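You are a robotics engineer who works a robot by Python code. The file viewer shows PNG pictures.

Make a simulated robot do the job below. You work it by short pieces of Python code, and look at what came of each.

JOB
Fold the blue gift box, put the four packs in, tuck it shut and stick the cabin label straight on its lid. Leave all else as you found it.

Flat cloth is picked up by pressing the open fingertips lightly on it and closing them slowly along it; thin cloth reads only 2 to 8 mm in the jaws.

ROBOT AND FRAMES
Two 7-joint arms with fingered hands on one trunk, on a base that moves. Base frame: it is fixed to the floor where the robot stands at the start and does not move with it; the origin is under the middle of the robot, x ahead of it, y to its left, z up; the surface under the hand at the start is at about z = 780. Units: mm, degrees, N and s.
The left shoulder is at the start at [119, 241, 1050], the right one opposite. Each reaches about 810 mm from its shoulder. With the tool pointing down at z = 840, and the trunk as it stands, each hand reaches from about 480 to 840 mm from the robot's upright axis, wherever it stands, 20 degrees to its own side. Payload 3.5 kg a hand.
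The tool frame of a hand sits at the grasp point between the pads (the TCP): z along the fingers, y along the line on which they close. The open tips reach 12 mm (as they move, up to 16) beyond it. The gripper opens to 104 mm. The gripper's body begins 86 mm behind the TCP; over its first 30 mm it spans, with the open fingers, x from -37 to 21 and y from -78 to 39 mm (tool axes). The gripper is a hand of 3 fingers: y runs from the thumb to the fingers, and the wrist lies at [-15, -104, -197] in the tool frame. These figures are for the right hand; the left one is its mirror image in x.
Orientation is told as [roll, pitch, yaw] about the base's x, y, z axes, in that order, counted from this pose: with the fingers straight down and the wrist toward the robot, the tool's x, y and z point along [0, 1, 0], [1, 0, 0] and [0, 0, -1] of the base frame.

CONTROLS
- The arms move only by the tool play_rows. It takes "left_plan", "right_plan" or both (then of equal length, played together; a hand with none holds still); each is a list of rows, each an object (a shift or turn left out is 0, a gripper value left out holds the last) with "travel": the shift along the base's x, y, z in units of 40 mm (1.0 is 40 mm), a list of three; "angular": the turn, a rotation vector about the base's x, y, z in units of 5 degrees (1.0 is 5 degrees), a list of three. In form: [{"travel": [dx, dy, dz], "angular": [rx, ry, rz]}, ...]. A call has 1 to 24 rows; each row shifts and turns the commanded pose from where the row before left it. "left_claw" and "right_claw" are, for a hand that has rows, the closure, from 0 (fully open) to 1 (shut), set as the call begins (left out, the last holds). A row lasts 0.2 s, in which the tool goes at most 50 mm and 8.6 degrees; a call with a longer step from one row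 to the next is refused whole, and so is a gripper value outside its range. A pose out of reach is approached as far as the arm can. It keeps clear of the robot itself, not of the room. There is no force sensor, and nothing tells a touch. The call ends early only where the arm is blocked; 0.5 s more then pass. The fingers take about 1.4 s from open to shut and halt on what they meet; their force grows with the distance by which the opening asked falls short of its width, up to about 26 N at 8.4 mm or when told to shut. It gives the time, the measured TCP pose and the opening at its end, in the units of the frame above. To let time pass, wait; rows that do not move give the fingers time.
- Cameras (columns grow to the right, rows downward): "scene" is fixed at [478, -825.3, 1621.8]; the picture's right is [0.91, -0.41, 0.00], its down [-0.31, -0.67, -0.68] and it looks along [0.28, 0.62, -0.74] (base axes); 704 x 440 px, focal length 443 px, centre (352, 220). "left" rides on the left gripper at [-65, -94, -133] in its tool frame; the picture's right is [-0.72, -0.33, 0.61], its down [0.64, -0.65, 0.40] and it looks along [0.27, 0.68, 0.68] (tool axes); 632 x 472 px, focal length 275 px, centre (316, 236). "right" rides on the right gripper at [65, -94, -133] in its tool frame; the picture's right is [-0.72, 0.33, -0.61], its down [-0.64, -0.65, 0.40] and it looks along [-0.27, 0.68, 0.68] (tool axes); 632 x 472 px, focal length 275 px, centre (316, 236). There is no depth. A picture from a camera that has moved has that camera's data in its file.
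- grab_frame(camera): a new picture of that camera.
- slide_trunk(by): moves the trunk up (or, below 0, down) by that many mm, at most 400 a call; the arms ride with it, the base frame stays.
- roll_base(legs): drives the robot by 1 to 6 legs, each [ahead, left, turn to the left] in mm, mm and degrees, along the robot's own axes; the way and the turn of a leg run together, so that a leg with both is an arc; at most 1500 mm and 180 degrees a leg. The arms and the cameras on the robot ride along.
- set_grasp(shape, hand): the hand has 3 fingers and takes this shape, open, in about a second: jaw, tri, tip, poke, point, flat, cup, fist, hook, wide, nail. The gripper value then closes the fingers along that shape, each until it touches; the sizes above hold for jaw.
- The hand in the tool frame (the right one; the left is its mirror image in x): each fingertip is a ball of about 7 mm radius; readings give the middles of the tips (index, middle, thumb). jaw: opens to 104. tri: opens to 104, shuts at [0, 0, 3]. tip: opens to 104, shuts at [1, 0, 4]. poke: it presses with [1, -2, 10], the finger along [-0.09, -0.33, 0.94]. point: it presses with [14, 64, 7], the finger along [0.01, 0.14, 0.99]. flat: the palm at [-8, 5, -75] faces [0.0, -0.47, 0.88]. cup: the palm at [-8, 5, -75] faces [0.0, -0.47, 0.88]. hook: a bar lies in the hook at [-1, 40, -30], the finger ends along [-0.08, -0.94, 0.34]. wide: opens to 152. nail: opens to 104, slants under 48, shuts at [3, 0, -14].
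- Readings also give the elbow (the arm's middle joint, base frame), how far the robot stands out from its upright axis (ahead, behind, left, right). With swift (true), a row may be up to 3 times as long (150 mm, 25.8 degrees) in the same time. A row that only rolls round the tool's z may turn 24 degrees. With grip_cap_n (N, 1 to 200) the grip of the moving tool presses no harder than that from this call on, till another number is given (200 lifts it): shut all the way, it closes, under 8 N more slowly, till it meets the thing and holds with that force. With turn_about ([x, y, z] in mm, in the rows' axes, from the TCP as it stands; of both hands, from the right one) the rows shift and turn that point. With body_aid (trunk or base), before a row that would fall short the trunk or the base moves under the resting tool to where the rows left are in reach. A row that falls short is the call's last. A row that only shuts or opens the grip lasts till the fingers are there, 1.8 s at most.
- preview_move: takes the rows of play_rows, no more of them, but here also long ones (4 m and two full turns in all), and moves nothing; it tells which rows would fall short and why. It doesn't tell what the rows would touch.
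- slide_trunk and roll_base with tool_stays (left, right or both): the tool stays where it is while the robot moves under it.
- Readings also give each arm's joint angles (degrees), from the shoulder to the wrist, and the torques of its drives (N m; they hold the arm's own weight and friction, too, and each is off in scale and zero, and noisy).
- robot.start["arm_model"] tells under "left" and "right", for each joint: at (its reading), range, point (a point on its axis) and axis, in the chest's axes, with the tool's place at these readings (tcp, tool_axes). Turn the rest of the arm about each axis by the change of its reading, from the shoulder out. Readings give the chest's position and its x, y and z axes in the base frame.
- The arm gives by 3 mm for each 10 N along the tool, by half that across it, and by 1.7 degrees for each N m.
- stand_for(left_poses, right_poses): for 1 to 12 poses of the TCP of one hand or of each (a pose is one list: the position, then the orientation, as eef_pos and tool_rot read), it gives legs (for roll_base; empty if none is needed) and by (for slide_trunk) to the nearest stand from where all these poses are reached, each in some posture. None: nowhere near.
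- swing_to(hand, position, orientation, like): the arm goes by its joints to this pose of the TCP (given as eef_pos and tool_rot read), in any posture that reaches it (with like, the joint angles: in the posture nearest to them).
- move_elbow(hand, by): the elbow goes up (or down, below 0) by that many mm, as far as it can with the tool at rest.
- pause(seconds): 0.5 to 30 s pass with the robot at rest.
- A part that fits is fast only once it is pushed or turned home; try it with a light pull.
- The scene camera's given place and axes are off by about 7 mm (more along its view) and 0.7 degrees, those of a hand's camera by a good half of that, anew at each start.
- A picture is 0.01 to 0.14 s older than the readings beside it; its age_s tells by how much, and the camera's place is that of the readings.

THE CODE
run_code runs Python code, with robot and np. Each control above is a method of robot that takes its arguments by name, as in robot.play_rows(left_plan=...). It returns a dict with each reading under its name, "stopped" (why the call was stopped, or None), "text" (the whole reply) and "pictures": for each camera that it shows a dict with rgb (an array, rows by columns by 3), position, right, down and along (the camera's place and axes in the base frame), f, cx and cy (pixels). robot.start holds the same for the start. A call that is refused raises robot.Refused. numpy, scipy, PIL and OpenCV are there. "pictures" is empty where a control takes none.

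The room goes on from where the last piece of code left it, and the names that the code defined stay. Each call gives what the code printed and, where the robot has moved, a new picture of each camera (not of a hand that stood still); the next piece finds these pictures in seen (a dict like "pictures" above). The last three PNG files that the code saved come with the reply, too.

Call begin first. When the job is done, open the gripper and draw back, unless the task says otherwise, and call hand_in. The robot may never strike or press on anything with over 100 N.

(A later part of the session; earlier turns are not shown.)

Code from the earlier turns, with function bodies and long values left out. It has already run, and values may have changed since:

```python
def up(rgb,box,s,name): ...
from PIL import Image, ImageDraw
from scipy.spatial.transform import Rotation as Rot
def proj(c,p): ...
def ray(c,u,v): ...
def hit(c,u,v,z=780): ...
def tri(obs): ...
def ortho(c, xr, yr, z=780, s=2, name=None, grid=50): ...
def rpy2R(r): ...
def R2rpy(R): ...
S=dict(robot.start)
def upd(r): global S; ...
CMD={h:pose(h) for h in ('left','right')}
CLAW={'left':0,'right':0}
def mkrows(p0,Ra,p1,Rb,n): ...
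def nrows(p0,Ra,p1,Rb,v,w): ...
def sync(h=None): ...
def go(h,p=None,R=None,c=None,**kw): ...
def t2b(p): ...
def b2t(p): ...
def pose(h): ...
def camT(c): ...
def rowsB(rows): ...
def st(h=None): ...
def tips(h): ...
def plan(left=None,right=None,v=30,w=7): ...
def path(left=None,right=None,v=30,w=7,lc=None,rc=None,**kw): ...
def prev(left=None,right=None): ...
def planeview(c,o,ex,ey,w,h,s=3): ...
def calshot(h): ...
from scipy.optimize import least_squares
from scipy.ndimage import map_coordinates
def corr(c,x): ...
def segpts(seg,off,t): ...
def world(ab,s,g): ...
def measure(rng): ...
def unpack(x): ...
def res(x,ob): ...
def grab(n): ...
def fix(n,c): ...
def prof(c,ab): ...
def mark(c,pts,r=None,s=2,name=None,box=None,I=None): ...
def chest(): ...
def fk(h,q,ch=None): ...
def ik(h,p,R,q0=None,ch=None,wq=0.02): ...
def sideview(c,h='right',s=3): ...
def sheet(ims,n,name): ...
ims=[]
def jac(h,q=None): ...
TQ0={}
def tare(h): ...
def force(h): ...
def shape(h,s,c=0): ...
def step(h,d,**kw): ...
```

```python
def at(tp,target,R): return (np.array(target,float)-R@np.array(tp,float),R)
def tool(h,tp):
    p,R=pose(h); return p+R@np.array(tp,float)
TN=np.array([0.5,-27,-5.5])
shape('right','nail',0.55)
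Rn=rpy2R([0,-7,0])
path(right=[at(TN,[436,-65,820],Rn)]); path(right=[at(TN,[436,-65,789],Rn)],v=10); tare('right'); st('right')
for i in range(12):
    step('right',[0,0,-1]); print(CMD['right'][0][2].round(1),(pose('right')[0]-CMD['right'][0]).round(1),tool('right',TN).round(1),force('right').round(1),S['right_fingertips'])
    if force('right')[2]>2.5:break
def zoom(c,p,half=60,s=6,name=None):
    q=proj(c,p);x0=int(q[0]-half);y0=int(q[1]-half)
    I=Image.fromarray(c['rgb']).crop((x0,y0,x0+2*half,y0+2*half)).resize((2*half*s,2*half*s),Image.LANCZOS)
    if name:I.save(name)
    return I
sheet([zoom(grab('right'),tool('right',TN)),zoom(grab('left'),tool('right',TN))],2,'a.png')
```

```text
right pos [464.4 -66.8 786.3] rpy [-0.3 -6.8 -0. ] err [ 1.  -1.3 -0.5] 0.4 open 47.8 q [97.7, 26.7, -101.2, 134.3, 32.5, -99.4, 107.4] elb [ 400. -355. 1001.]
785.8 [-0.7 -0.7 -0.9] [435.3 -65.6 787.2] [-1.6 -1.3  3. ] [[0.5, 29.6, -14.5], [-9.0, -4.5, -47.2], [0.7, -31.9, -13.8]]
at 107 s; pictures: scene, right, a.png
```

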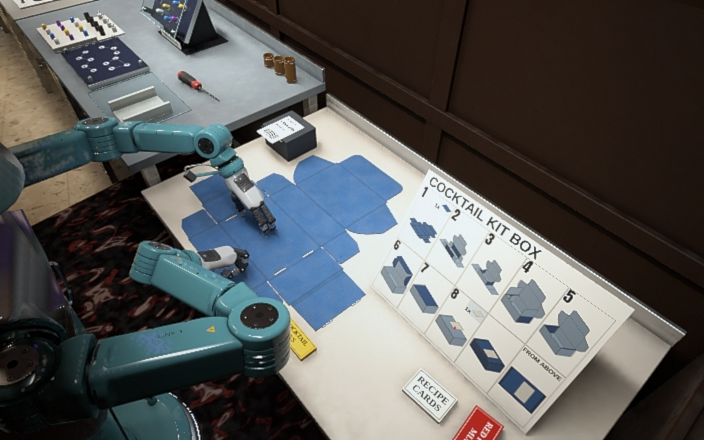

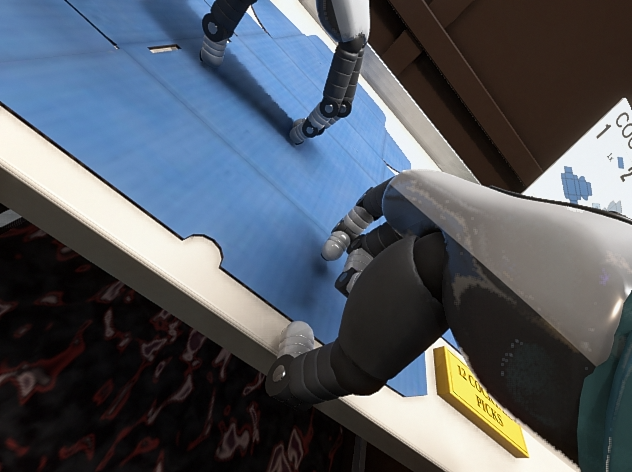

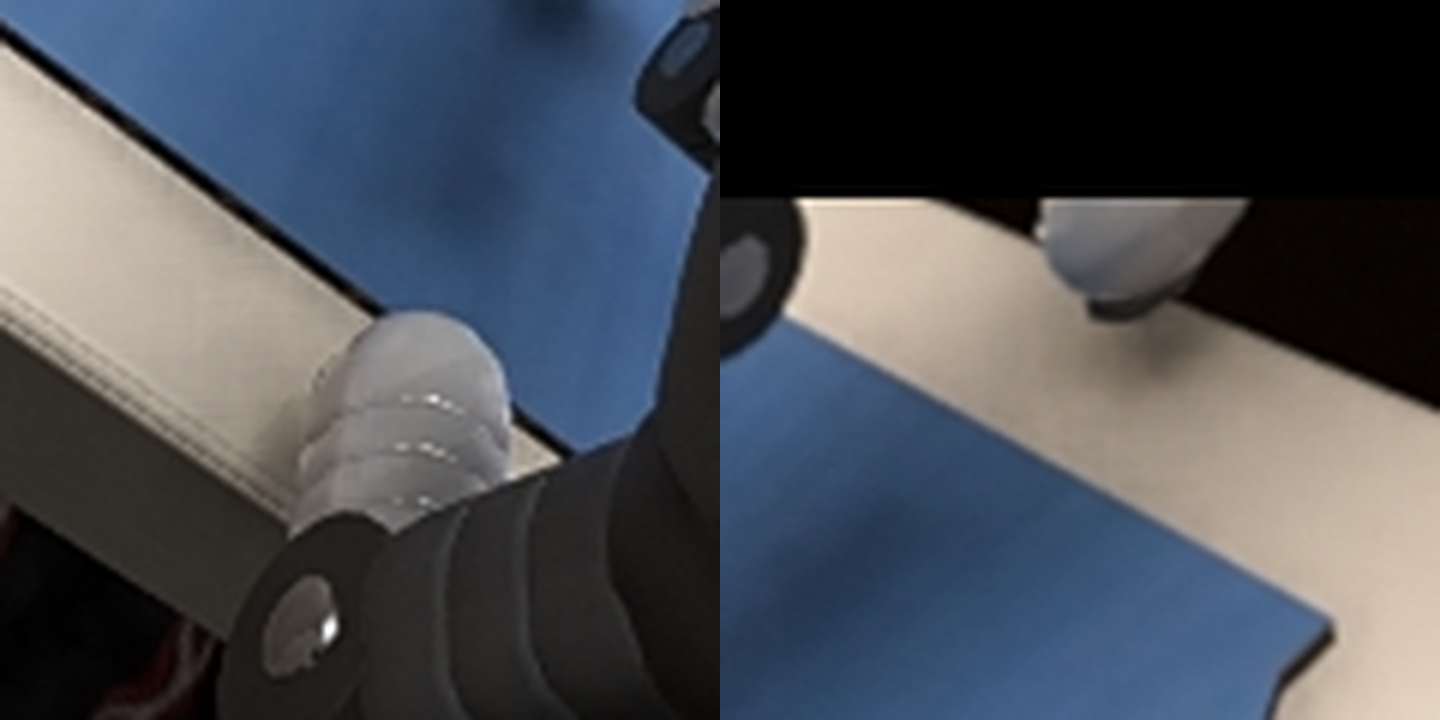

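```python
for i in range(9):
    step('right',[0,0,-1]); print(CMD['right'][0][2].round(1),(pose('right')[0]-CMD['right'][0]).round(1),tool('right',TN).round(1),force('right').round(1),S['right_fingertips'][2])
sheet([zoom(grab('right'),tool('right',TN)),zoom(grab('left'),tool('right',TN))],2,'a.png')
```

```text
784.8 [ 0.7 -2.4 -0.4] [436.7 -67.4 786.7] [-0.8  0.4  2.6] [0.7, -31.9, -13.8]
783.8 [-0.4 -2.5 -1.2] [435.6 -67.5 784.9] [-0.9 -0.7  2.5] [0.7, -31.9, -13.8]
782.8 [ 0.4 -0.4 -1.3] [436.4 -65.4 783.8] [-2.2 -1.3  3.8] [0.7, -31.9, -13.8]
781.8 [-0.8 -0.3 -0.6] [435.2 -65.3 783.5] [-1.3 -1.   3.4] [0.7, -31.9, -13.8]
780.8 [ 0.4  1.3 -0.3] [436.4 -63.7 782.8] [-1.2 -0.6  2.1] [0.7, -31.9, -13.8]
779.8 [-0.1 -1.5 -1. ] [435.9 -66.4 781.1] [-0.7 -0.6  1.2] [0.7, -31.9, -13.8]
778.8 [-0.2  0.2 -0.2] [435.8 -64.7 780.9] [-1.3 -1.1  3.5] [0.7, -31.9, -13.8]
777.8 [-0.7  0.4  0.5] [435.4 -64.7 780.6] [-0.8  0.2  3.2] [1.3, -32.0, -13.7]
776.8 [ 1.6 -0.2 -0.9] [437.6 -65.2 778.2] [-2.3  0.2  5.2] [1.5, -30.6, -14.4]
at 113 s; pictures: scene, right, a.png
```

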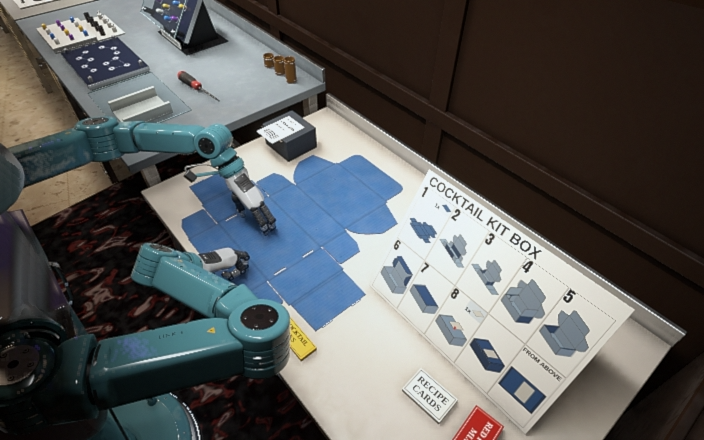

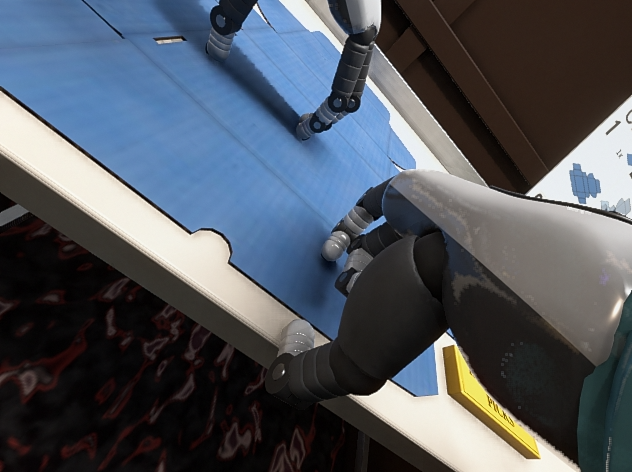

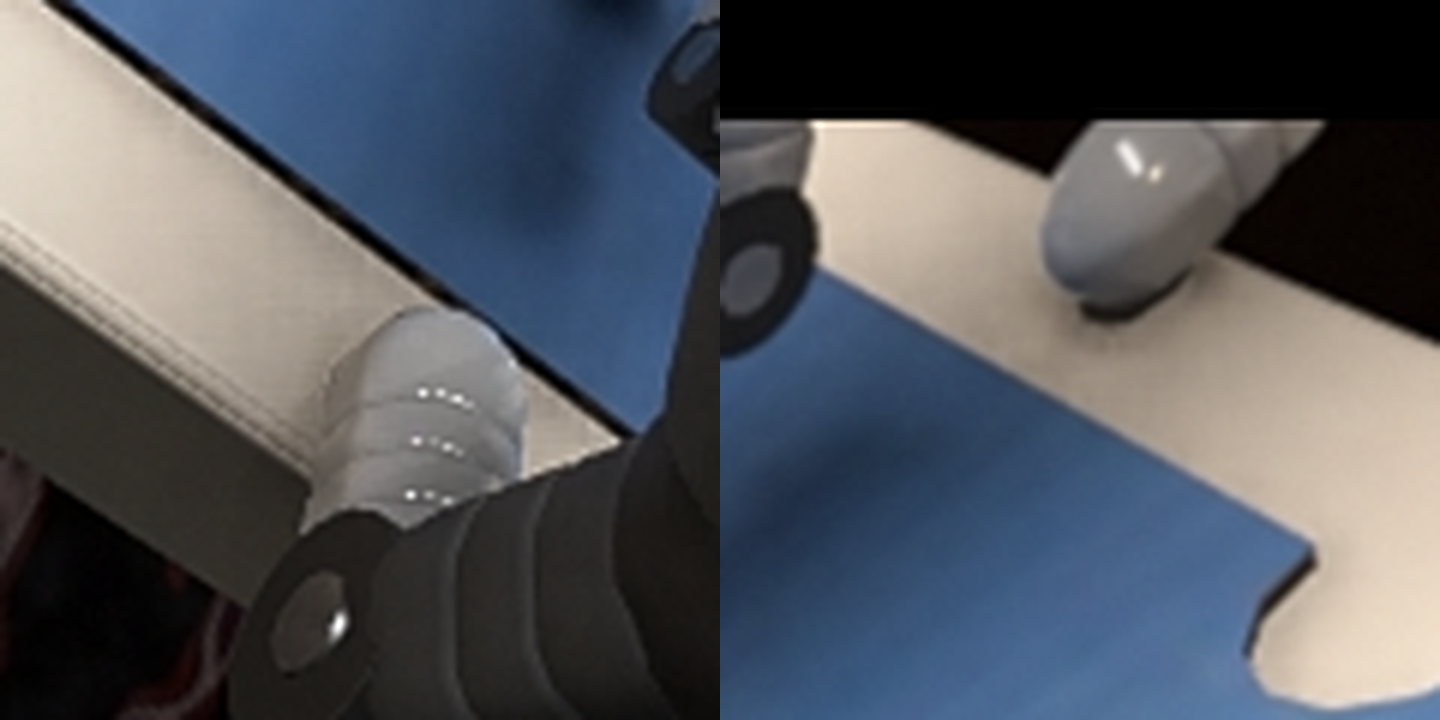

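```python
ims=[]
step('right',[0,0,-0.5])
for d in (7,3,3,3):
    step('right',[d,0,0],v=3); print(CMD['right'][0].round(1),(pose('right')[0]-CMD['right'][0]).round(1),tool('right',TN).round(1),force('right').round(1),S['right_fingertips'][2])
    ims+= [zoom(grab('right'),[448,-65,782],50,4),zoom(grab('left'),[448,-65,782],50,4)]
sheet(ims,4,'a.png')
```

```text
[470.5 -65.5 776.3] [-0.1  0.8  0.5] [442.9 -64.3 779.1] [-3.2  0.1  5.9] [1.5, -30.6, -14.4]
[473.5 -65.5 776.3] [-1.  -0.8  0.7] [445.  -65.8 779.3] [-4.3 -1.5  6. ] [1.5, -30.6, -14.4]
[476.5 -65.5 776.3] [-2.6 -0.8  1.4] [446.4 -65.8 780.1] [-5.7  0.   4.7] [0.9, -32.4, -14.4]
[479.5 -65.5 776.3] [-3.3 -0.3  0.9] [448.8 -65.3 779.6] [-7.8 -1.6  7.4] [1.4, -31.4, -14.4]
at 116 s; pictures: scene, right, a.png
```

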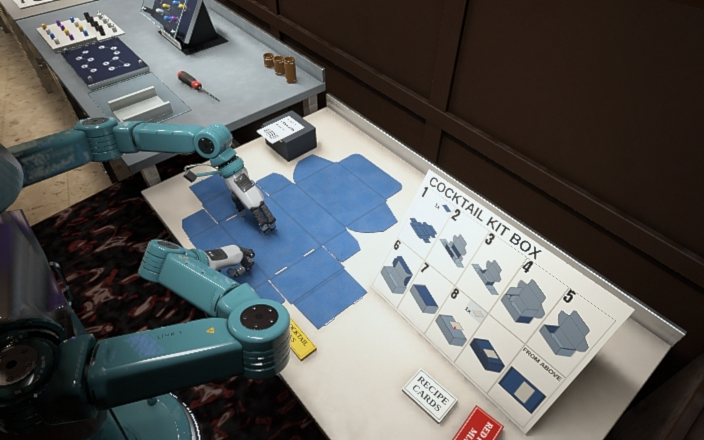

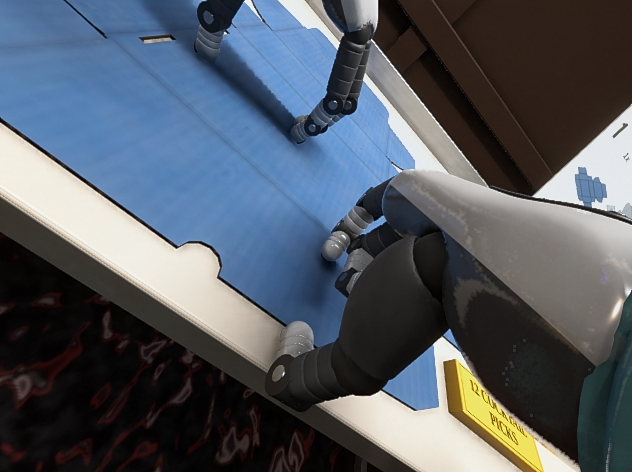

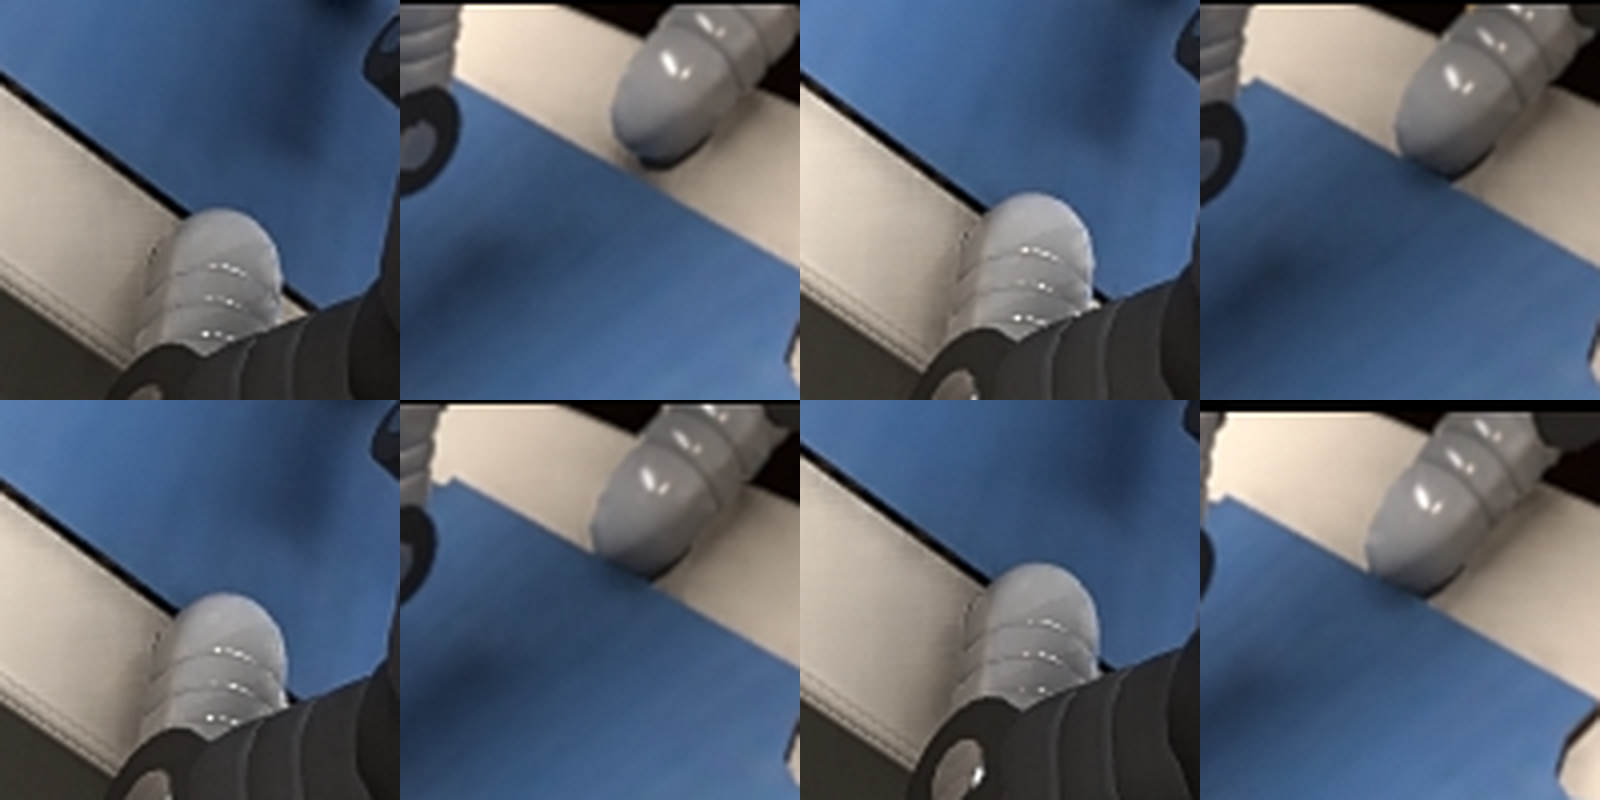

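```python
ims=[]
for z,pi in ((784,-8),(790,-13),(797,-20)):
    path(right=[at(TN,[452,-65,z],rpy2R([0,pi,0]))],v=3,w=3); print((pose('right')[0]-CMD['right'][0]).round(1),tool('right',TN).round(1),force('right').round(1),S['right_fingertips'][2])
    ims+= [zoom(grab('right'),[448,-65,790],70,3),zoom(grab('left'),[470,-65,782],70,3)]
sheet(ims,4,'a.png')
```

```text
[-0.5  0.1 -0.7] [451.5 -64.8 783.4] [-2.7  0.4 -1.3] [0.4, -31.5, -15.6]
[-0.5  0.5  0.9] [451.5 -64.4 791. ] [-0.5 -0.6  0.5] [0.4, -31.5, -15.6]
[-0.6 -0.3 -0.4] [451.4 -65.2 796.5] [-0.8 -0.8  2.1] [0.4, -31.5, -15.6]
at 120 s; pictures: scene, right, a.png
```

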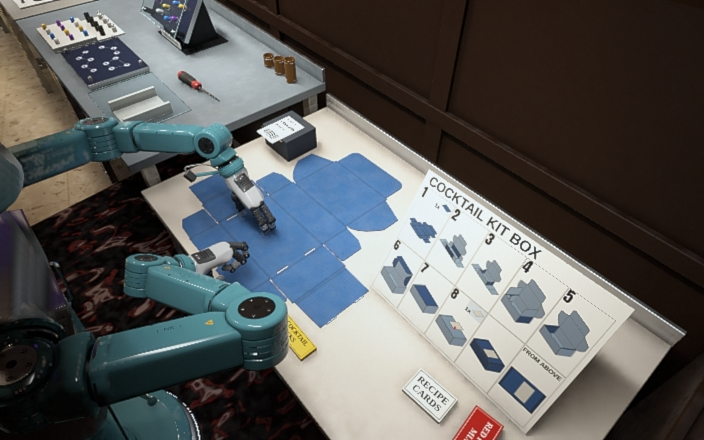

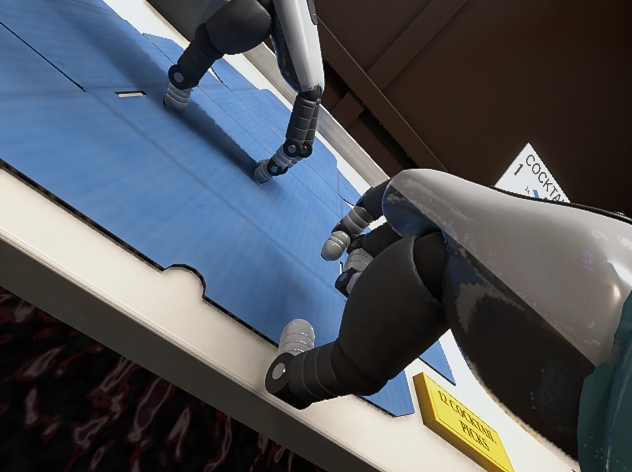

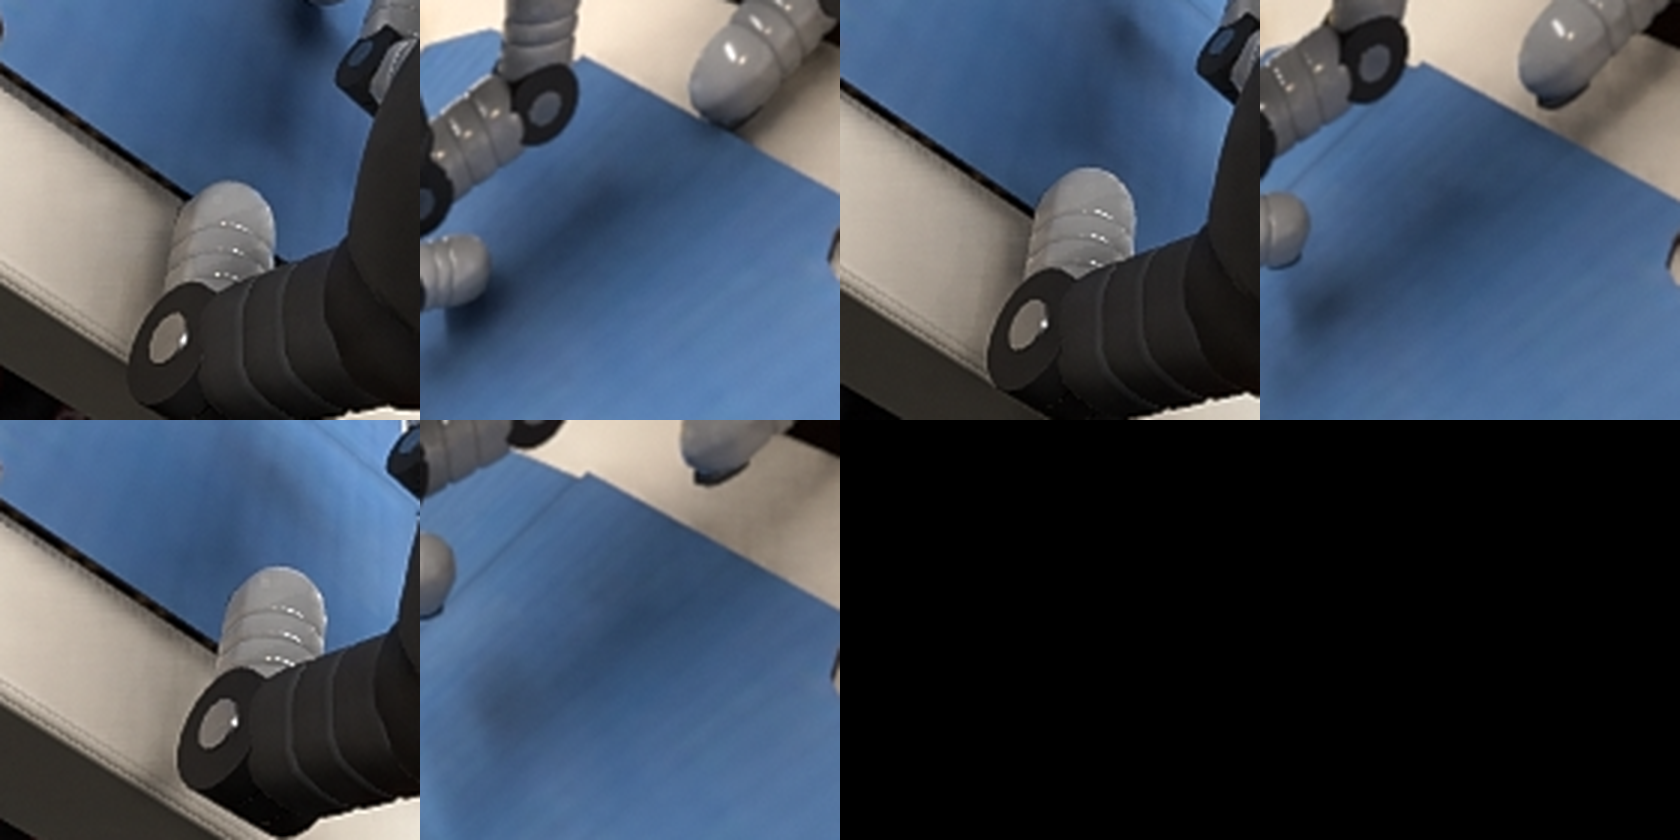

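```python
ZB=782.0 # mid plane of board
def mir(p,s): return [(a,b*s) for a,b in p]
PAN={} # name:(parent,hinge point(a,b),outward dir(a,b),polygon)
PAN['floor']=(None,None,None,[(-76,118.5),(76.5,118.5),(76.5,-118.5),(-76,-118.5)])
PAN['F']=('floor',(-76,0),(-1,0),[(-76,115.5),(-159,115.5),(-159,11),(-151,8),(-148,0),(-151,-8),(-159,-11),(-159,-115.5),(-76,-115.5)])
PAN['B']=('floor',(76.5,0),(1,0),[(76.5,115.5),(159.5,115.5),(159.5,-115.5),(76.5,-115.5)])
PAN['lid']=('B',(159.5,0),(1,0),[(159.5,107),(309,107),(309,-107),(159.5,-107)])
PAN['T']=('lid',(309,0),(1,0),[(309,102),(368,102),(381,97),(386.5,84),(386.5,-84),(381,-97),(368,-102),(309,-102)])
for s,n in ((1,'L'),(-1,'R')):
    PAN['eF'+n]=('F',(0,115.5*s),(0,s),mir([(-80,115.5),(-80,184),(-84,187.5),(-141,187.5),(-153.5,163),(-157,115.5)],s))
    PAN['eB'+n]=('B',(0,115.5*s),(0,s),mir([(80,115.5),(80,184),(84,187.5),(141.5,187.5),(154,163),(157.5,115.5)],s))
    PAN['o'+n]=('floor',(0,118.5*s),(0,s),mir([(-78,118.5),(-78,202),(78,202),(78,118.5)],s))
    PAN['s'+n]=('o'+n,(0,202*s),(0,s),mir([(-74,202),(-74,209),(74,209),(74,202)],s))
    PAN['i'+n]=('s'+n,(0,209*s),(0,s),mir([(-73.5,209),(-70.5,289.5),(71,289.5),(74,209)],s))
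    PAN['d'+n]=('lid',(0,107*s),(0,s),mir([(161,107),(163,120),(172,139),(193,159),(226.5,180.5),(277,180.5),(303,107)],s))
BX={'x':604.,'y':-5.7,'th':0.22}; BX.update({k:0. for k in PAN if k!='floor'})
def frames(B=None):
    B=B or BX;T={}
    T['floor']=(Rot.from_euler('xyz',[B.get('rx',0),B.get('ry',0),B['th']],degrees=True).as_matrix(),np.array([B['x'],B['y'],ZB+B.get('dz',0)]))
    for k,(par,hp,od,poly) in PAN.items():
        if par is None:continue
        o=np.array([*od,0.]);ax=np.cross(o,[0,0,1.]);R=Rot.from_rotvec(ax*np.radians(B[k])).as_matrix();h=np.array([*hp,0.])
        Rp,tp=T[par];T[k]=(Rp@R,Rp@(h-R@h)+tp)
    return T
def bp(k,a,b,n=0,B=None):
    R,t=frames(B)[k];return R@np.array([a,b,n],float)+t
def polys(B=None):
    T=frames(B);return {k:np.array([[a,b,0] for a,b in PAN[k][3]],float)@T[k][0].T+T[k][1] for k in PAN}
def overlay(c,B=None,s=2,name=None,box=None,only=None):
    I=Image.fromarray(c['rgb']).resize((c['rgb'].shape[1]*s,c['rgb'].shape[0]*s),Image.LANCZOS);D=ImageDraw.Draw(I,'RGBA')
    for k,Pp in polys(B).items():
        if only and k not in only: continue
        for i in range(len(Pp)):
            pp=np.linspace(Pp[i],Pp[(i+1)%len(Pp)],12);dep=(pp-c['position'])@c['along'];pp=pp[dep>15]
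            if len(pp)>1:D.line([tuple(q) for q in proj(c,pp)*s],fill=(255,60,0,200) if k!='floor' else (255,255,0,200),width=1)
    if box:I=I.crop([b*s for b in box])
    if name:I.save(name)
    return I
def edgepts(B,keys):
    T=frames(B);out=[];
    for k in keys:
        poly=np.array(PAN[k][3],float);cen=poly.mean(0)
        for i in range(len(poly)):
            p0,p1=poly[i],poly[(i+1)%len(poly)];L=np.linalg.norm(p1-p0)
            if L<15:continue
            d=(p1-p0)/L;n=np.array([-d[1],d[0]]);n=n if n@(p0-cen)>0 else -n
            for t in np.arange(4,L-3,6): out.append((k,p0+d*t,d,n))
    return out
def fitbox(cs,free,keys=None,rngs=(8,5,3),verbose=True):
    """silhouette fit: blue against bright table"""
    keys=keys or [k for k in PAN if k!='floor'];E=edgepts(BX,keys)
    K=np.array([e[0] for e in E]);AB=np.array([[*e[1],0.6] for e in E]);Dd=np.array([[*e[2],0] for e in E]);Nn=np.array([[*e[3],0] for e in E])
    def W(B,X,idx=None):
        T=frames(B);o=np.zeros_like(X)
        for k in keys: m=K==k;o[m]=X[m]@T[k][0].T+T[k][1]
        return o
    for rng in rngs:
        ob=[];w0=W(BX,AB);w1=W(BX,AB+Dd);w2=W(BX,AB+Nn)
        for ci,c in enumerate(cs):
            im=c['rgb'].astype(float);bl=(im[...,2]-im[...,0])/(im[...,2]+im[...,0]+20);gr=im.mean(-1)
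            q=proj(c,w0);tg=proj(c,w1)-q;tg/=np.linalg.norm(tg,axis=1)[:,None];nn=np.stack([-tg[:,1],tg[:,0]],1);nn*=np.sign((nn*(proj(c,w2)-q)).sum(1))[:,None]
            dep=(w0-c['position'])@c['along'];ss=np.arange(-rng,rng+.01,.25)
            for j in np.where((dep>30)&(q[:,0]>5)&(q[:,1]>5)&(q[:,0]<im.shape[1]-5)&(q[:,1]<im.shape[0]-5))[0]:
                pp=q[j]+ss[:,None]*nn[j]-0.5;b=map_coordinates(bl,[pp[:,1],pp[:,0]],order=1,mode='nearest');G=map_coordinates(gr,[pp[:,1],pp[:,0]],order=1,mode='nearest')
                if b[0]<0.18 or b[-1]>0.03 or G[-1]<110:continue
                m=(b[:3].mean()+b[-3:].mean())/2;ix=np.where((b[:-1]>=m)&(b[1:]<m))[0]
                if len(ix)!=1:continue
                e=ss[ix[0]]+.25*(b[ix[0]]-m)/(b[ix[0]]-b[ix[0]+1]);ob.append((ci,j,*(q[j]+e*nn[j]),*nn[j]))
        ob=np.array(ob)
        if len(ob)<5: print('few edges');return
        x0=np.array([BX.get(k,0) for k in free],float)
        def f(x):
            B=dict(BX);B.update(zip(free,x));w=W(B,AB);r=np.zeros(len(ob))
            for ci,c in enumerate(cs):
                m=ob[:,0]==ci;r[m]=((proj(c,w[ob[m,1].astype(int)])-ob[m,2:4])*ob[m,4:6]).sum(1)
            return np.concatenate([r,(x-x0)*0.05])
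        s=least_squares(f,x0,loss='soft_l1',f_scale=0.7);BX.update(zip(free,s.x))
    if verbose:print('fit n',len(ob),'rms',np.std(s.fun[:len(ob)]).round(2),{k:round(float(BX[k]),1) for k in free})
def cams(): return [grab(n) for n in ('scene','left','right')]
cs=cams(); fitbox(cs,['x','y','th'],rngs=(12,8,5,3))
overlay(cs[0],s=3,box=(130,90,450,380),name='a.png'); sheet([overlay(cs[1],s=1),overlay(cs[2],s=1)],2,'b.png')
```

```text
fit n 435 rms 0.49 {'x': 608.7, 'y': -4.8, 'th': 1.4}
at 120 s; pictures: a.png, b.png
```

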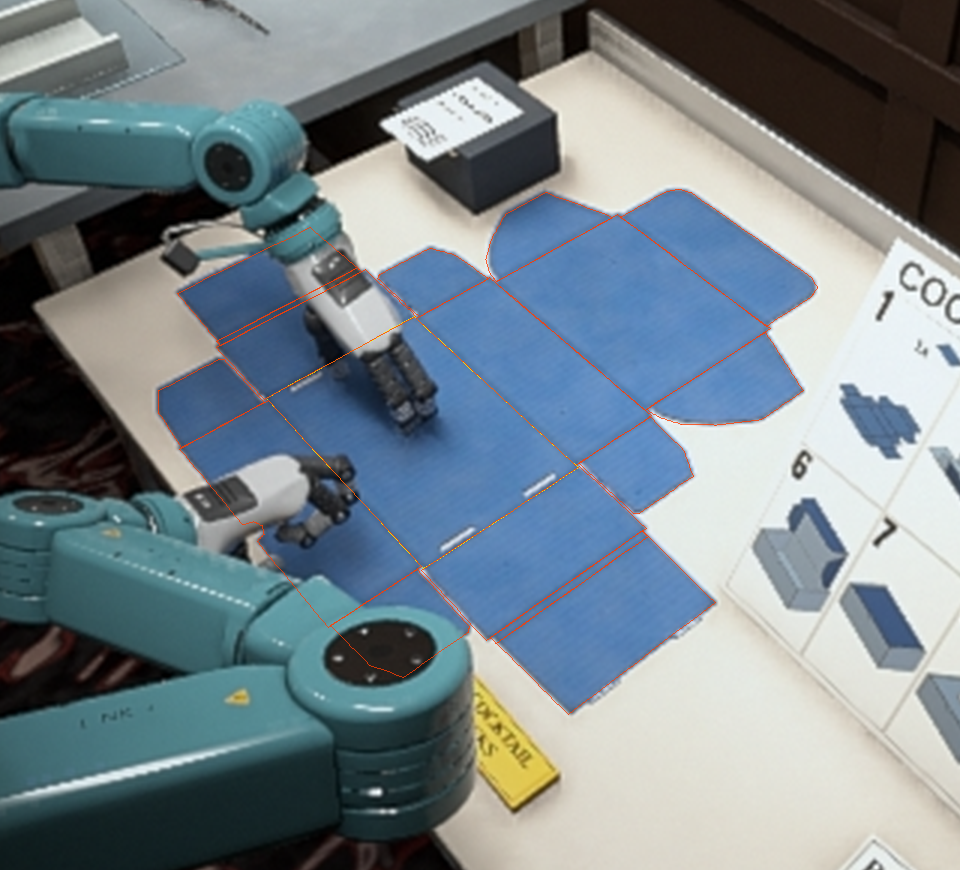

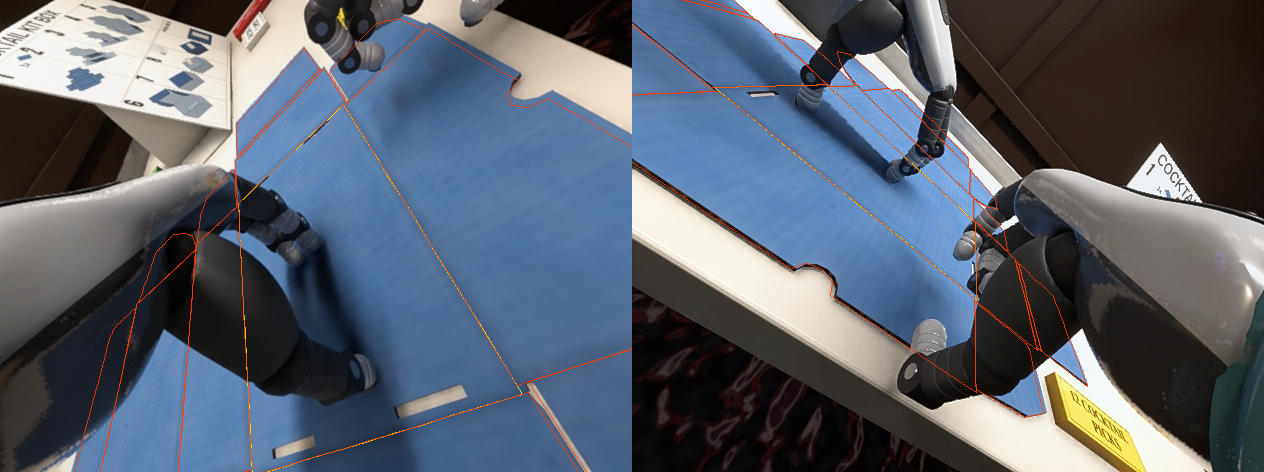

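```python
step('right',[-20,0,5])
step('left',[0,0,15],v=10); go('left',[600,0,805],rpy2R([1.5,0,-80])); go('left',[600,0,786],v=5); st('left')
path(right=[at(TN,[438,-30,790],Rn)]);path(right=[at(TN,[438,-30,778.5],Rn)],v=5)
cs=cams(); fitbox(cs,['x','y','th'],keys=[k for k in PAN if k not in('floor','F','eFL','eFR')]); fitbox(cs,['F'])
e=bp('F',-159,-25); print(e)
path(right=[at(TN,[e[0]+4,-30,778.5],Rn)],v=3); print((pose('right')[0]-CMD['right'][0]).round(1))
ims=[zoom(grab('right'),[448,-30,790],70,3),zoom(grab('left'),[470,-30,782],70,3)]
hx=bp('floor',-76,-25)[0]
for ph,r,pi in ((5,77,-9),(12,76,-14),(25,75,-28)):
    path(right=[at(TN,[hx-r*np.cos(np.radians(ph)),-30,780+r*np.sin(np.radians(ph))],rpy2R([0,pi,0]))],v=3,w=3); print((pose('right')[0]-CMD['right'][0]).round(1),tool('right',TN).round(1),S['right_fingertips'][2])
    ims+= [zoom(grab('right'),[448,-30,790],70,3),zoom(grab('left'),[470,-30,782],70,3)]
sheet(ims,4,'a.png')
```

```text
left pos [599.8  -1.5 794.6] rpy [  1.8   0.  -79.7] err [-0.2 -1.5  8.6] 0.4 open 72.8 q [89.1, 19.0, -74.3, 76.5, 87.6, -61.7, -29.3] elb [407. 312. 970.]
fit n 358 rms 0.36 {'x': 609.3, 'y': -4.9, 'th': 1.6}
fit n 421 rms 0.41 {'F': 1.5}
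[451.10525482 -34.31497157 784.11573113]
[-2.9  0.7  1.5]
[-2.7 -0.9 -1.1] [454.7 -31.  785.8] [1.2, -32.4, -14.1]
[-0.1  0.4  1. ] [459.6 -29.7 796.9] [0.5, -30.7, -14.4]
[-0.1  1.   0.2] [466.  -29.  811.8] [-0.3, -31.5, -13.4]
at 132 s; pictures: scene, right, left, a.png
```

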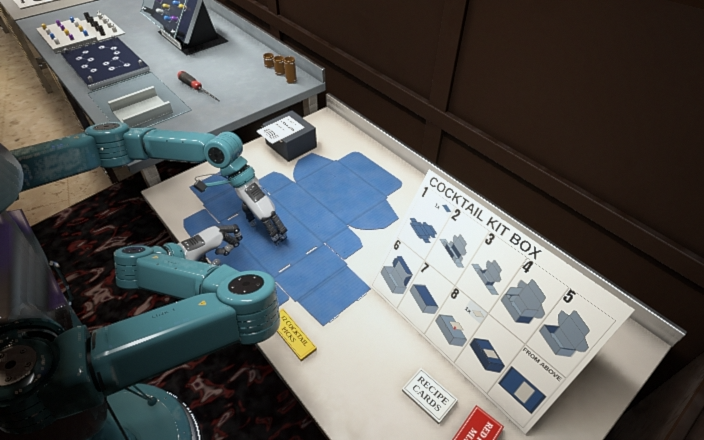

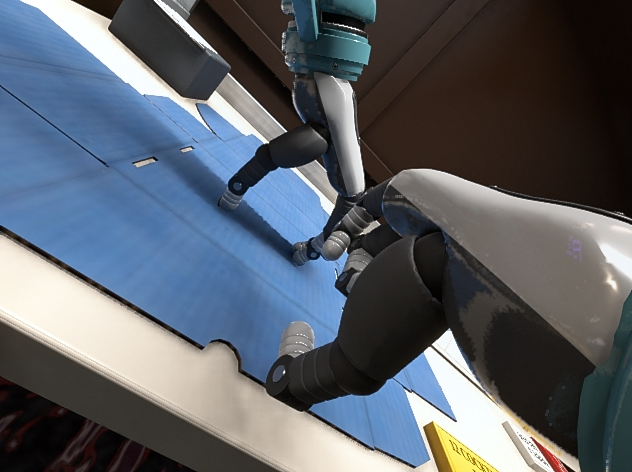

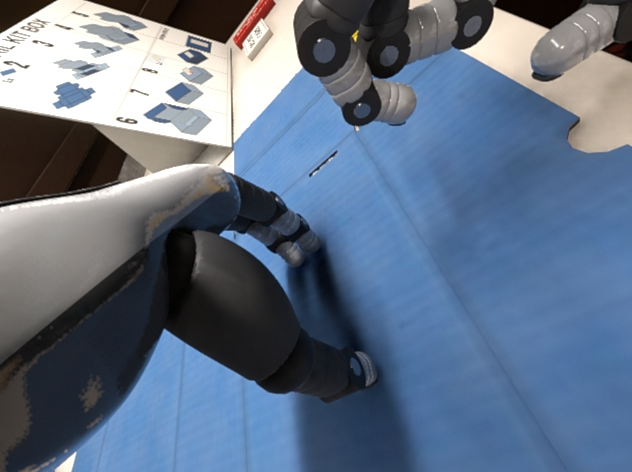

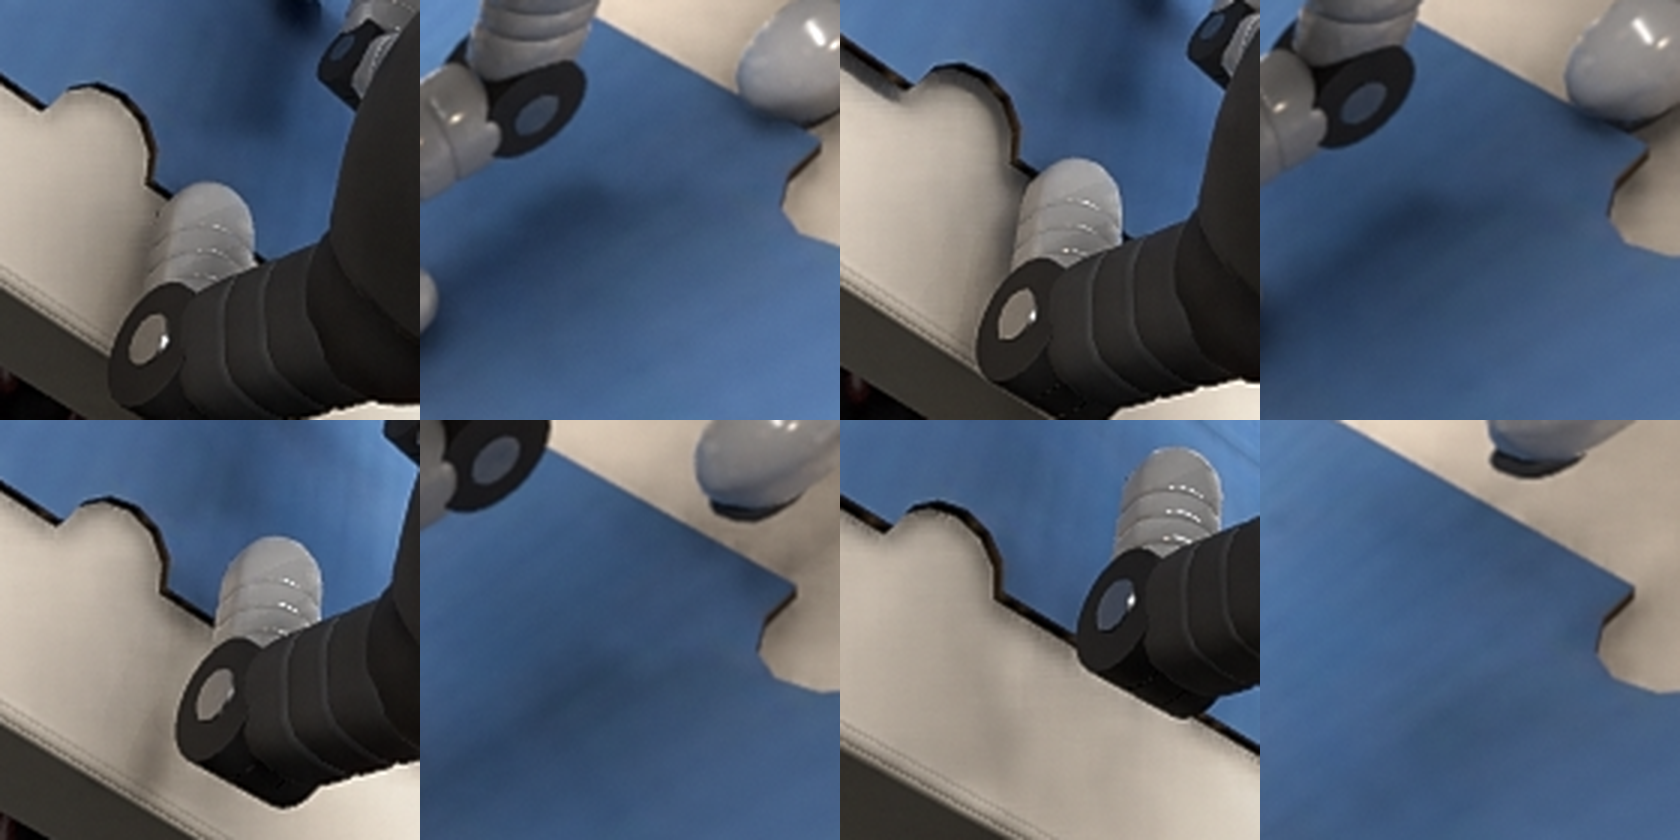

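```python
path(right=[([470,-30,830],rpy2R([0,-8,0]))],rc=0.3); go('right'); print(S['right_fingertips'])
TB=np.array([0.5,-45,3.0])
path(right=[at(TB,[434,-30,800],rpy2R([0,-8,0]))],v=15)
path(right=[at(TB,[434,-30,788.5],rpy2R([0,-8,0]))],v=4); print((pose('right')[0]-CMD['right'][0]).round(1),tips('right')[2].round(1))
path(right=[at(TB,[455,-30,788.5],rpy2R([0,-8,0]))],v=4); print((pose('right')[0]-CMD['right'][0]).round(1),tips('right')[2].round(1))
ims=[zoom(grab('right'),[448,-30,790],70,3),zoom(grab('left'),[470,-30,782],70,3)]
for pi,z in ((-22,789),(-36,789.5),(-48,790)):
    Rs=[at(TB,[455,-30,z],rpy2R([0,a,0])) for a in np.linspace(R2rpy(CMD['right'][1])[1],pi,5)[1:]]
    path(right=Rs,v=8,w=4); print((pose('right')[0]-CMD['right'][0]).round(1),tips('right')[2].round(1),S['right_joint angles'])
    ims+= [zoom(grab('right'),[448,-30,790],70,3),zoom(grab('left'),[470,-30,782],70,3)]
sheet(ims,4,'a.png')
```

```text
[[0.0, 42.8, 3.8], [-9.0, -4.5, -47.2], [-0.6, -44.0, 3.3]]
[-0.3  0.6  0.7] [434.7 -30.5 788.9]
[-1.1  0.3 -0. ] [454.8 -29.8 788.7]
[ 0.8 -1.2  1.2] [457.4 -31.4 791.3] [96.9, 18.0, -104.1, 129.9, 17.9, -106.6, 109.3]
[-1.7 -0.1  0.6] [453.5 -29.  791. ] [109.4, 5.9, -124.0, 132.0, 15.0, -115.0, 131.4]
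[-0.3 -1.4  1.1] [453.8 -31.3 790.7] [126.7, -22.4, -144.1, 130.5, 36.2, -115.2, 169.8]
at 141 s; pictures: scene, right, a.png
```

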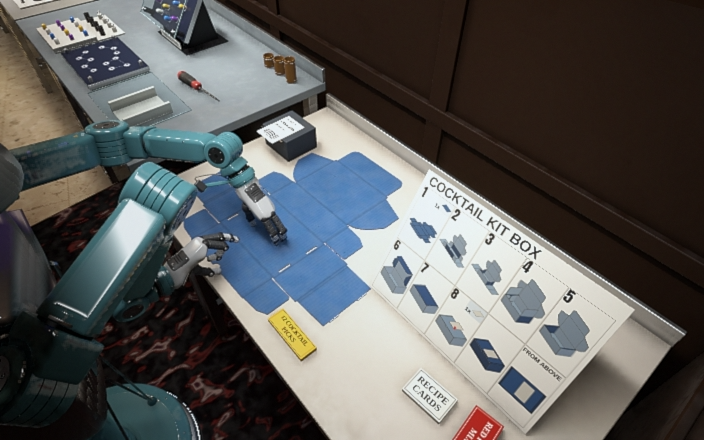

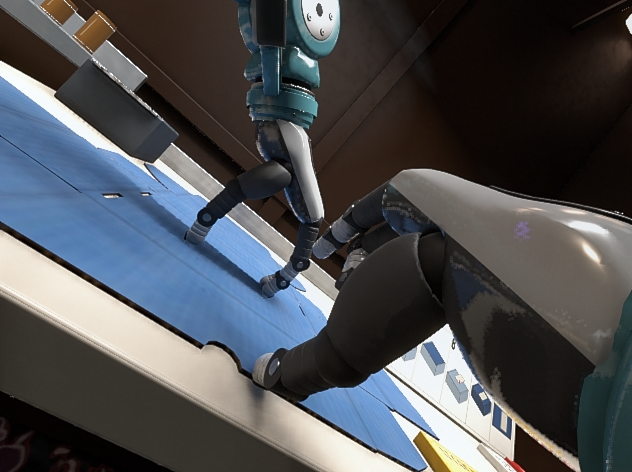

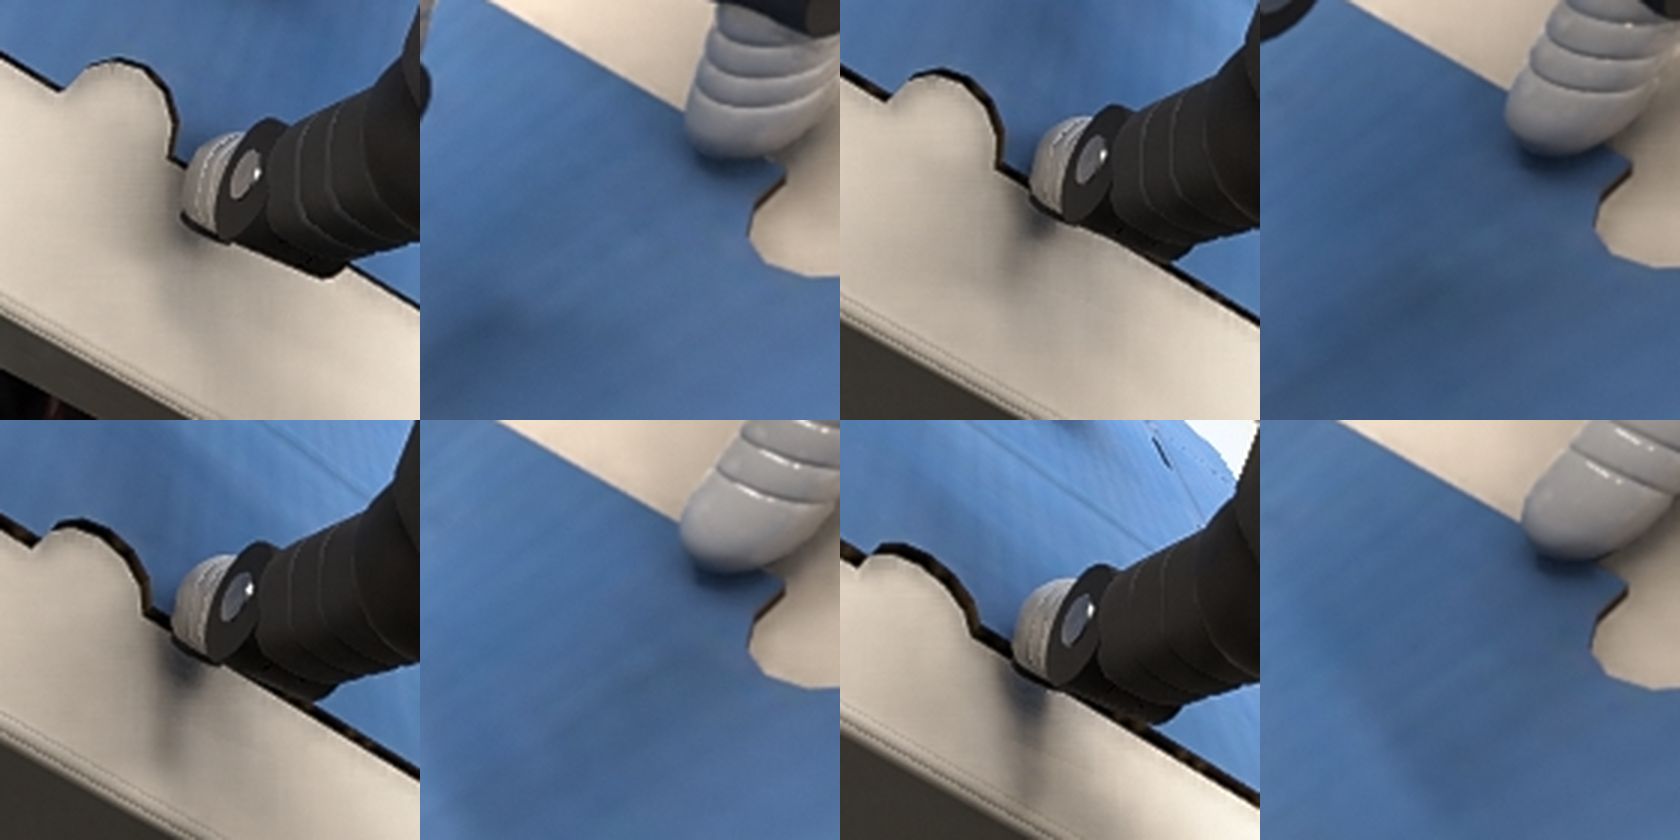

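```python
path(right=[at(TB,[450,-30,800],rpy2R([0,a,0])) for a in (-48,-36,-22,-8)],v=10,w=5)
path(right=[at(TB,[436,-30,800],rpy2R([0,-8,0]))]); st('right')
path(right=[at(TB,[436,-30,789],rpy2R([0,-8,0]))],v=5);tare('right')
for i in range(8):
    step('right',[0,0,-1]); print((CMD['right'][0]+CMD['right'][1]@TB).round(1),(pose('right')[0]-CMD['right'][0]).round(1),tips('right')[2].round(1),force('right').round(1))
```

```text
right pos [479.3 -30.7 831.4] rpy [  0.  -47.9  -0.2] err [-0.9 -0.2 22.2] 39.9 open 73.1 q [127.1, -22.8, -143.7, 130.8, 37.0, -115.2, 170.1] elb [ 385. -107. 1130.]
[436. -30. 788.] [-1.2 -0.5 25.8] [452.8 -31.  790.7] [-0.5  0.5  0.1]
[436. -30. 787.] [-1.2  0.  27.4] [453.6 -29.6 790. ] [-1.6 -0.2  2.9]
[436. -30. 786.] [-1.5 -0.6 27.5] [452.6 -30.9 789. ] [-1.7 -0.1  5.3]
[436. -30. 785.] [-0.9 -0.7 28.8] [452.3 -31.  789. ] [ 0.4 -1.4  6.9]
[436. -30. 784.] [-1.4 -0.6 27.3] [451.3 -30.2 788.5] [-3.  -4.4  7.3]
[436. -30. 783.] [-1.1 -0.7 26.2] [451.2 -30.8 787.3] [ 0.6 -2.6  3.5]
[436. -30. 782.] [-0.8 -1.  26.7] [450.7 -30.3 787.2] [-0.5 -3.3  7.2]
[436. -30. 781.] [-0.7 -1.1 28.5] [450.7 -30.5 788. ] [-1.8 -3.6  8.7]
at 149 s; pictures: scene, right
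```

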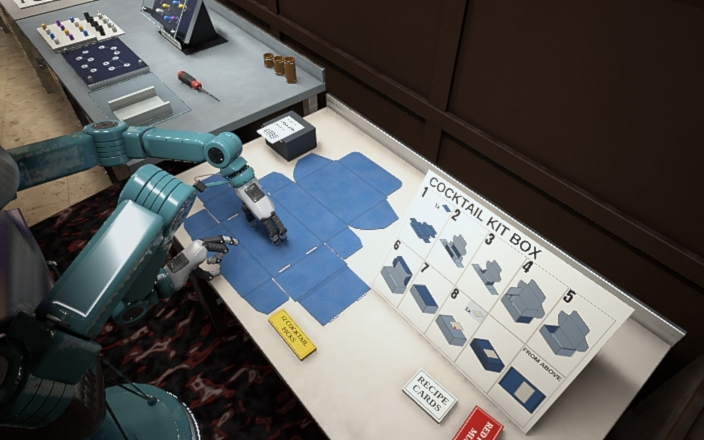

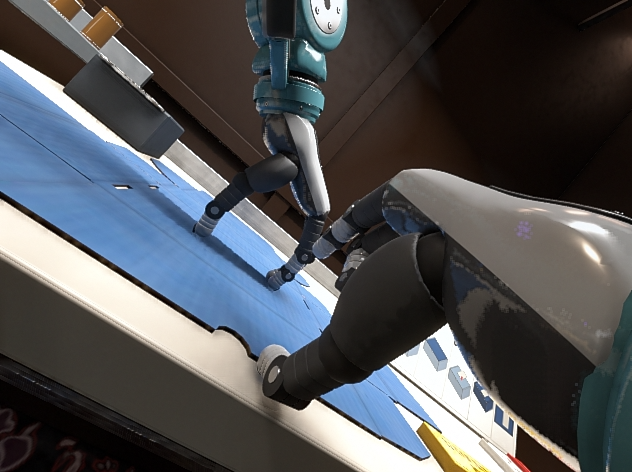

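```python
LAST={}
def extra(r):
    ks=[k for k in r if k not in('text','pictures','stopped')]
    return '\n'.join(l for l in r['text'].split('\n') if not any(l.startswith(k+':') for k in ks))
def path(left=None,right=None,v=30,w=7,lc=None,rc=None,tol=22,**kw):
    rows,poses=plan(left,right,v,w)
    N=len(next(iter(rows.values())))
    for s in range(0,N,24):
        a=dict(kw)
        for h in rows: a[h+'_plan']=rowsB(rows[h][s:s+24])
        if lc is not None and 'left' in rows:a['left_claw']=float(lc);CLAW['left']=lc
        if rc is not None and 'right' in rows:a['right_claw']=float(rc);CLAW['right']=rc
        r=upd(robot.play_rows(**a));LAST['r']=r
        for h in rows: CMD[h]=poses[h][min(s+24,N)-1]
        ex=extra(r)
        bad=bool(r.get('stopped')) or 'short' in ex or 'reach' in ex
        for h in rows:
            p,R=pose(h)
            if np.linalg.norm(p-CMD[h][0])>tol or np.degrees(Rot.from_matrix(R@CMD[h][1].T).magnitude())>7: bad=True
        if ex.strip(): print('NOTE:',ex)
        if bad:
            st()
            for h in rows: sync(h)
            raise RuntimeError('short/stopped')
    return r
sync('right'); 
try: step('right',[0,0,25],v=10)
except RuntimeError: pass
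st('right'); print(LAST['r']['text'])
```

```text
right pos [478.2 -31.2 831.6] rpy [ -0.3 -47.9   0.3] err [ -1.2   0.4 -12.1] 0.7 open 72.9 q [128.4, -23.0, -143.1, 131.7, 37.8, -115.2, 170.1] elb [ 383. -108. 1131.]
time_s: 150.4
left_eef_pos: [587.8, -71.9, 794.2]
left_tool_rot: [2.1, -0.3, -64.4]
left_opening: 74.7
left_shape: jaw
left_fingertips: [[-6.2, 44.2, 3.5], [10.9, 44.0, 4.6], [0.2, -45.1, 2.8]]
left_joint angles: [90.1, 19.5, -75.5, 77.1, 88.6, -60.7, -29.1]
left_joint torques: [10.15, 1.7, 0.76, -0.25, -0.69, -0.7, 0.02]
left_elbow: [315.1, 181.3, 974.1]
right_eef_pos: [477.7, -131.7, 831.6]
right_tool_rot: [-0.3, -47.9, 15.7]
right_opening: 72.9
right_shape: nail
right_fingertips: [[0.0, 42.8, 3.8], [-9.0, -4.5, -47.2], [0.7, -46.5, 1.9]]
right_joint angles: [128.4, -23.0, -143.1, 131.7, 37.8, -115.2, 170.1]
right_joint torques: [10.69, 1.64, 2.26, 0.48, -0.31, -1.02, 0.12]
right_elbow: [406.0, -231.4, 1131.4]
right hand out of reach, approached as far as the arm can: row 3 (row 3: the arm would meet the robot's body; short by 6.0 mm and 0.0 degrees)
right joints allow a turn about the tool's z of: [0.0, -130.0]
trunk travel left (down, up): [-150.0, 604.0]
robot x, y, heading: [16.3, -229.2, 15.6]
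stands out: [643.0, 240.0, 387.0, 310.0]
chest position: [108.2, -202.4, 1055.3]
chest axes: [[0.9255, 0.2568, -0.2783], [-0.2673, 0.9636, 0.0002], [0.2682, 0.0742, 0.9605]]
at 150 s; pictures: scene, right
```

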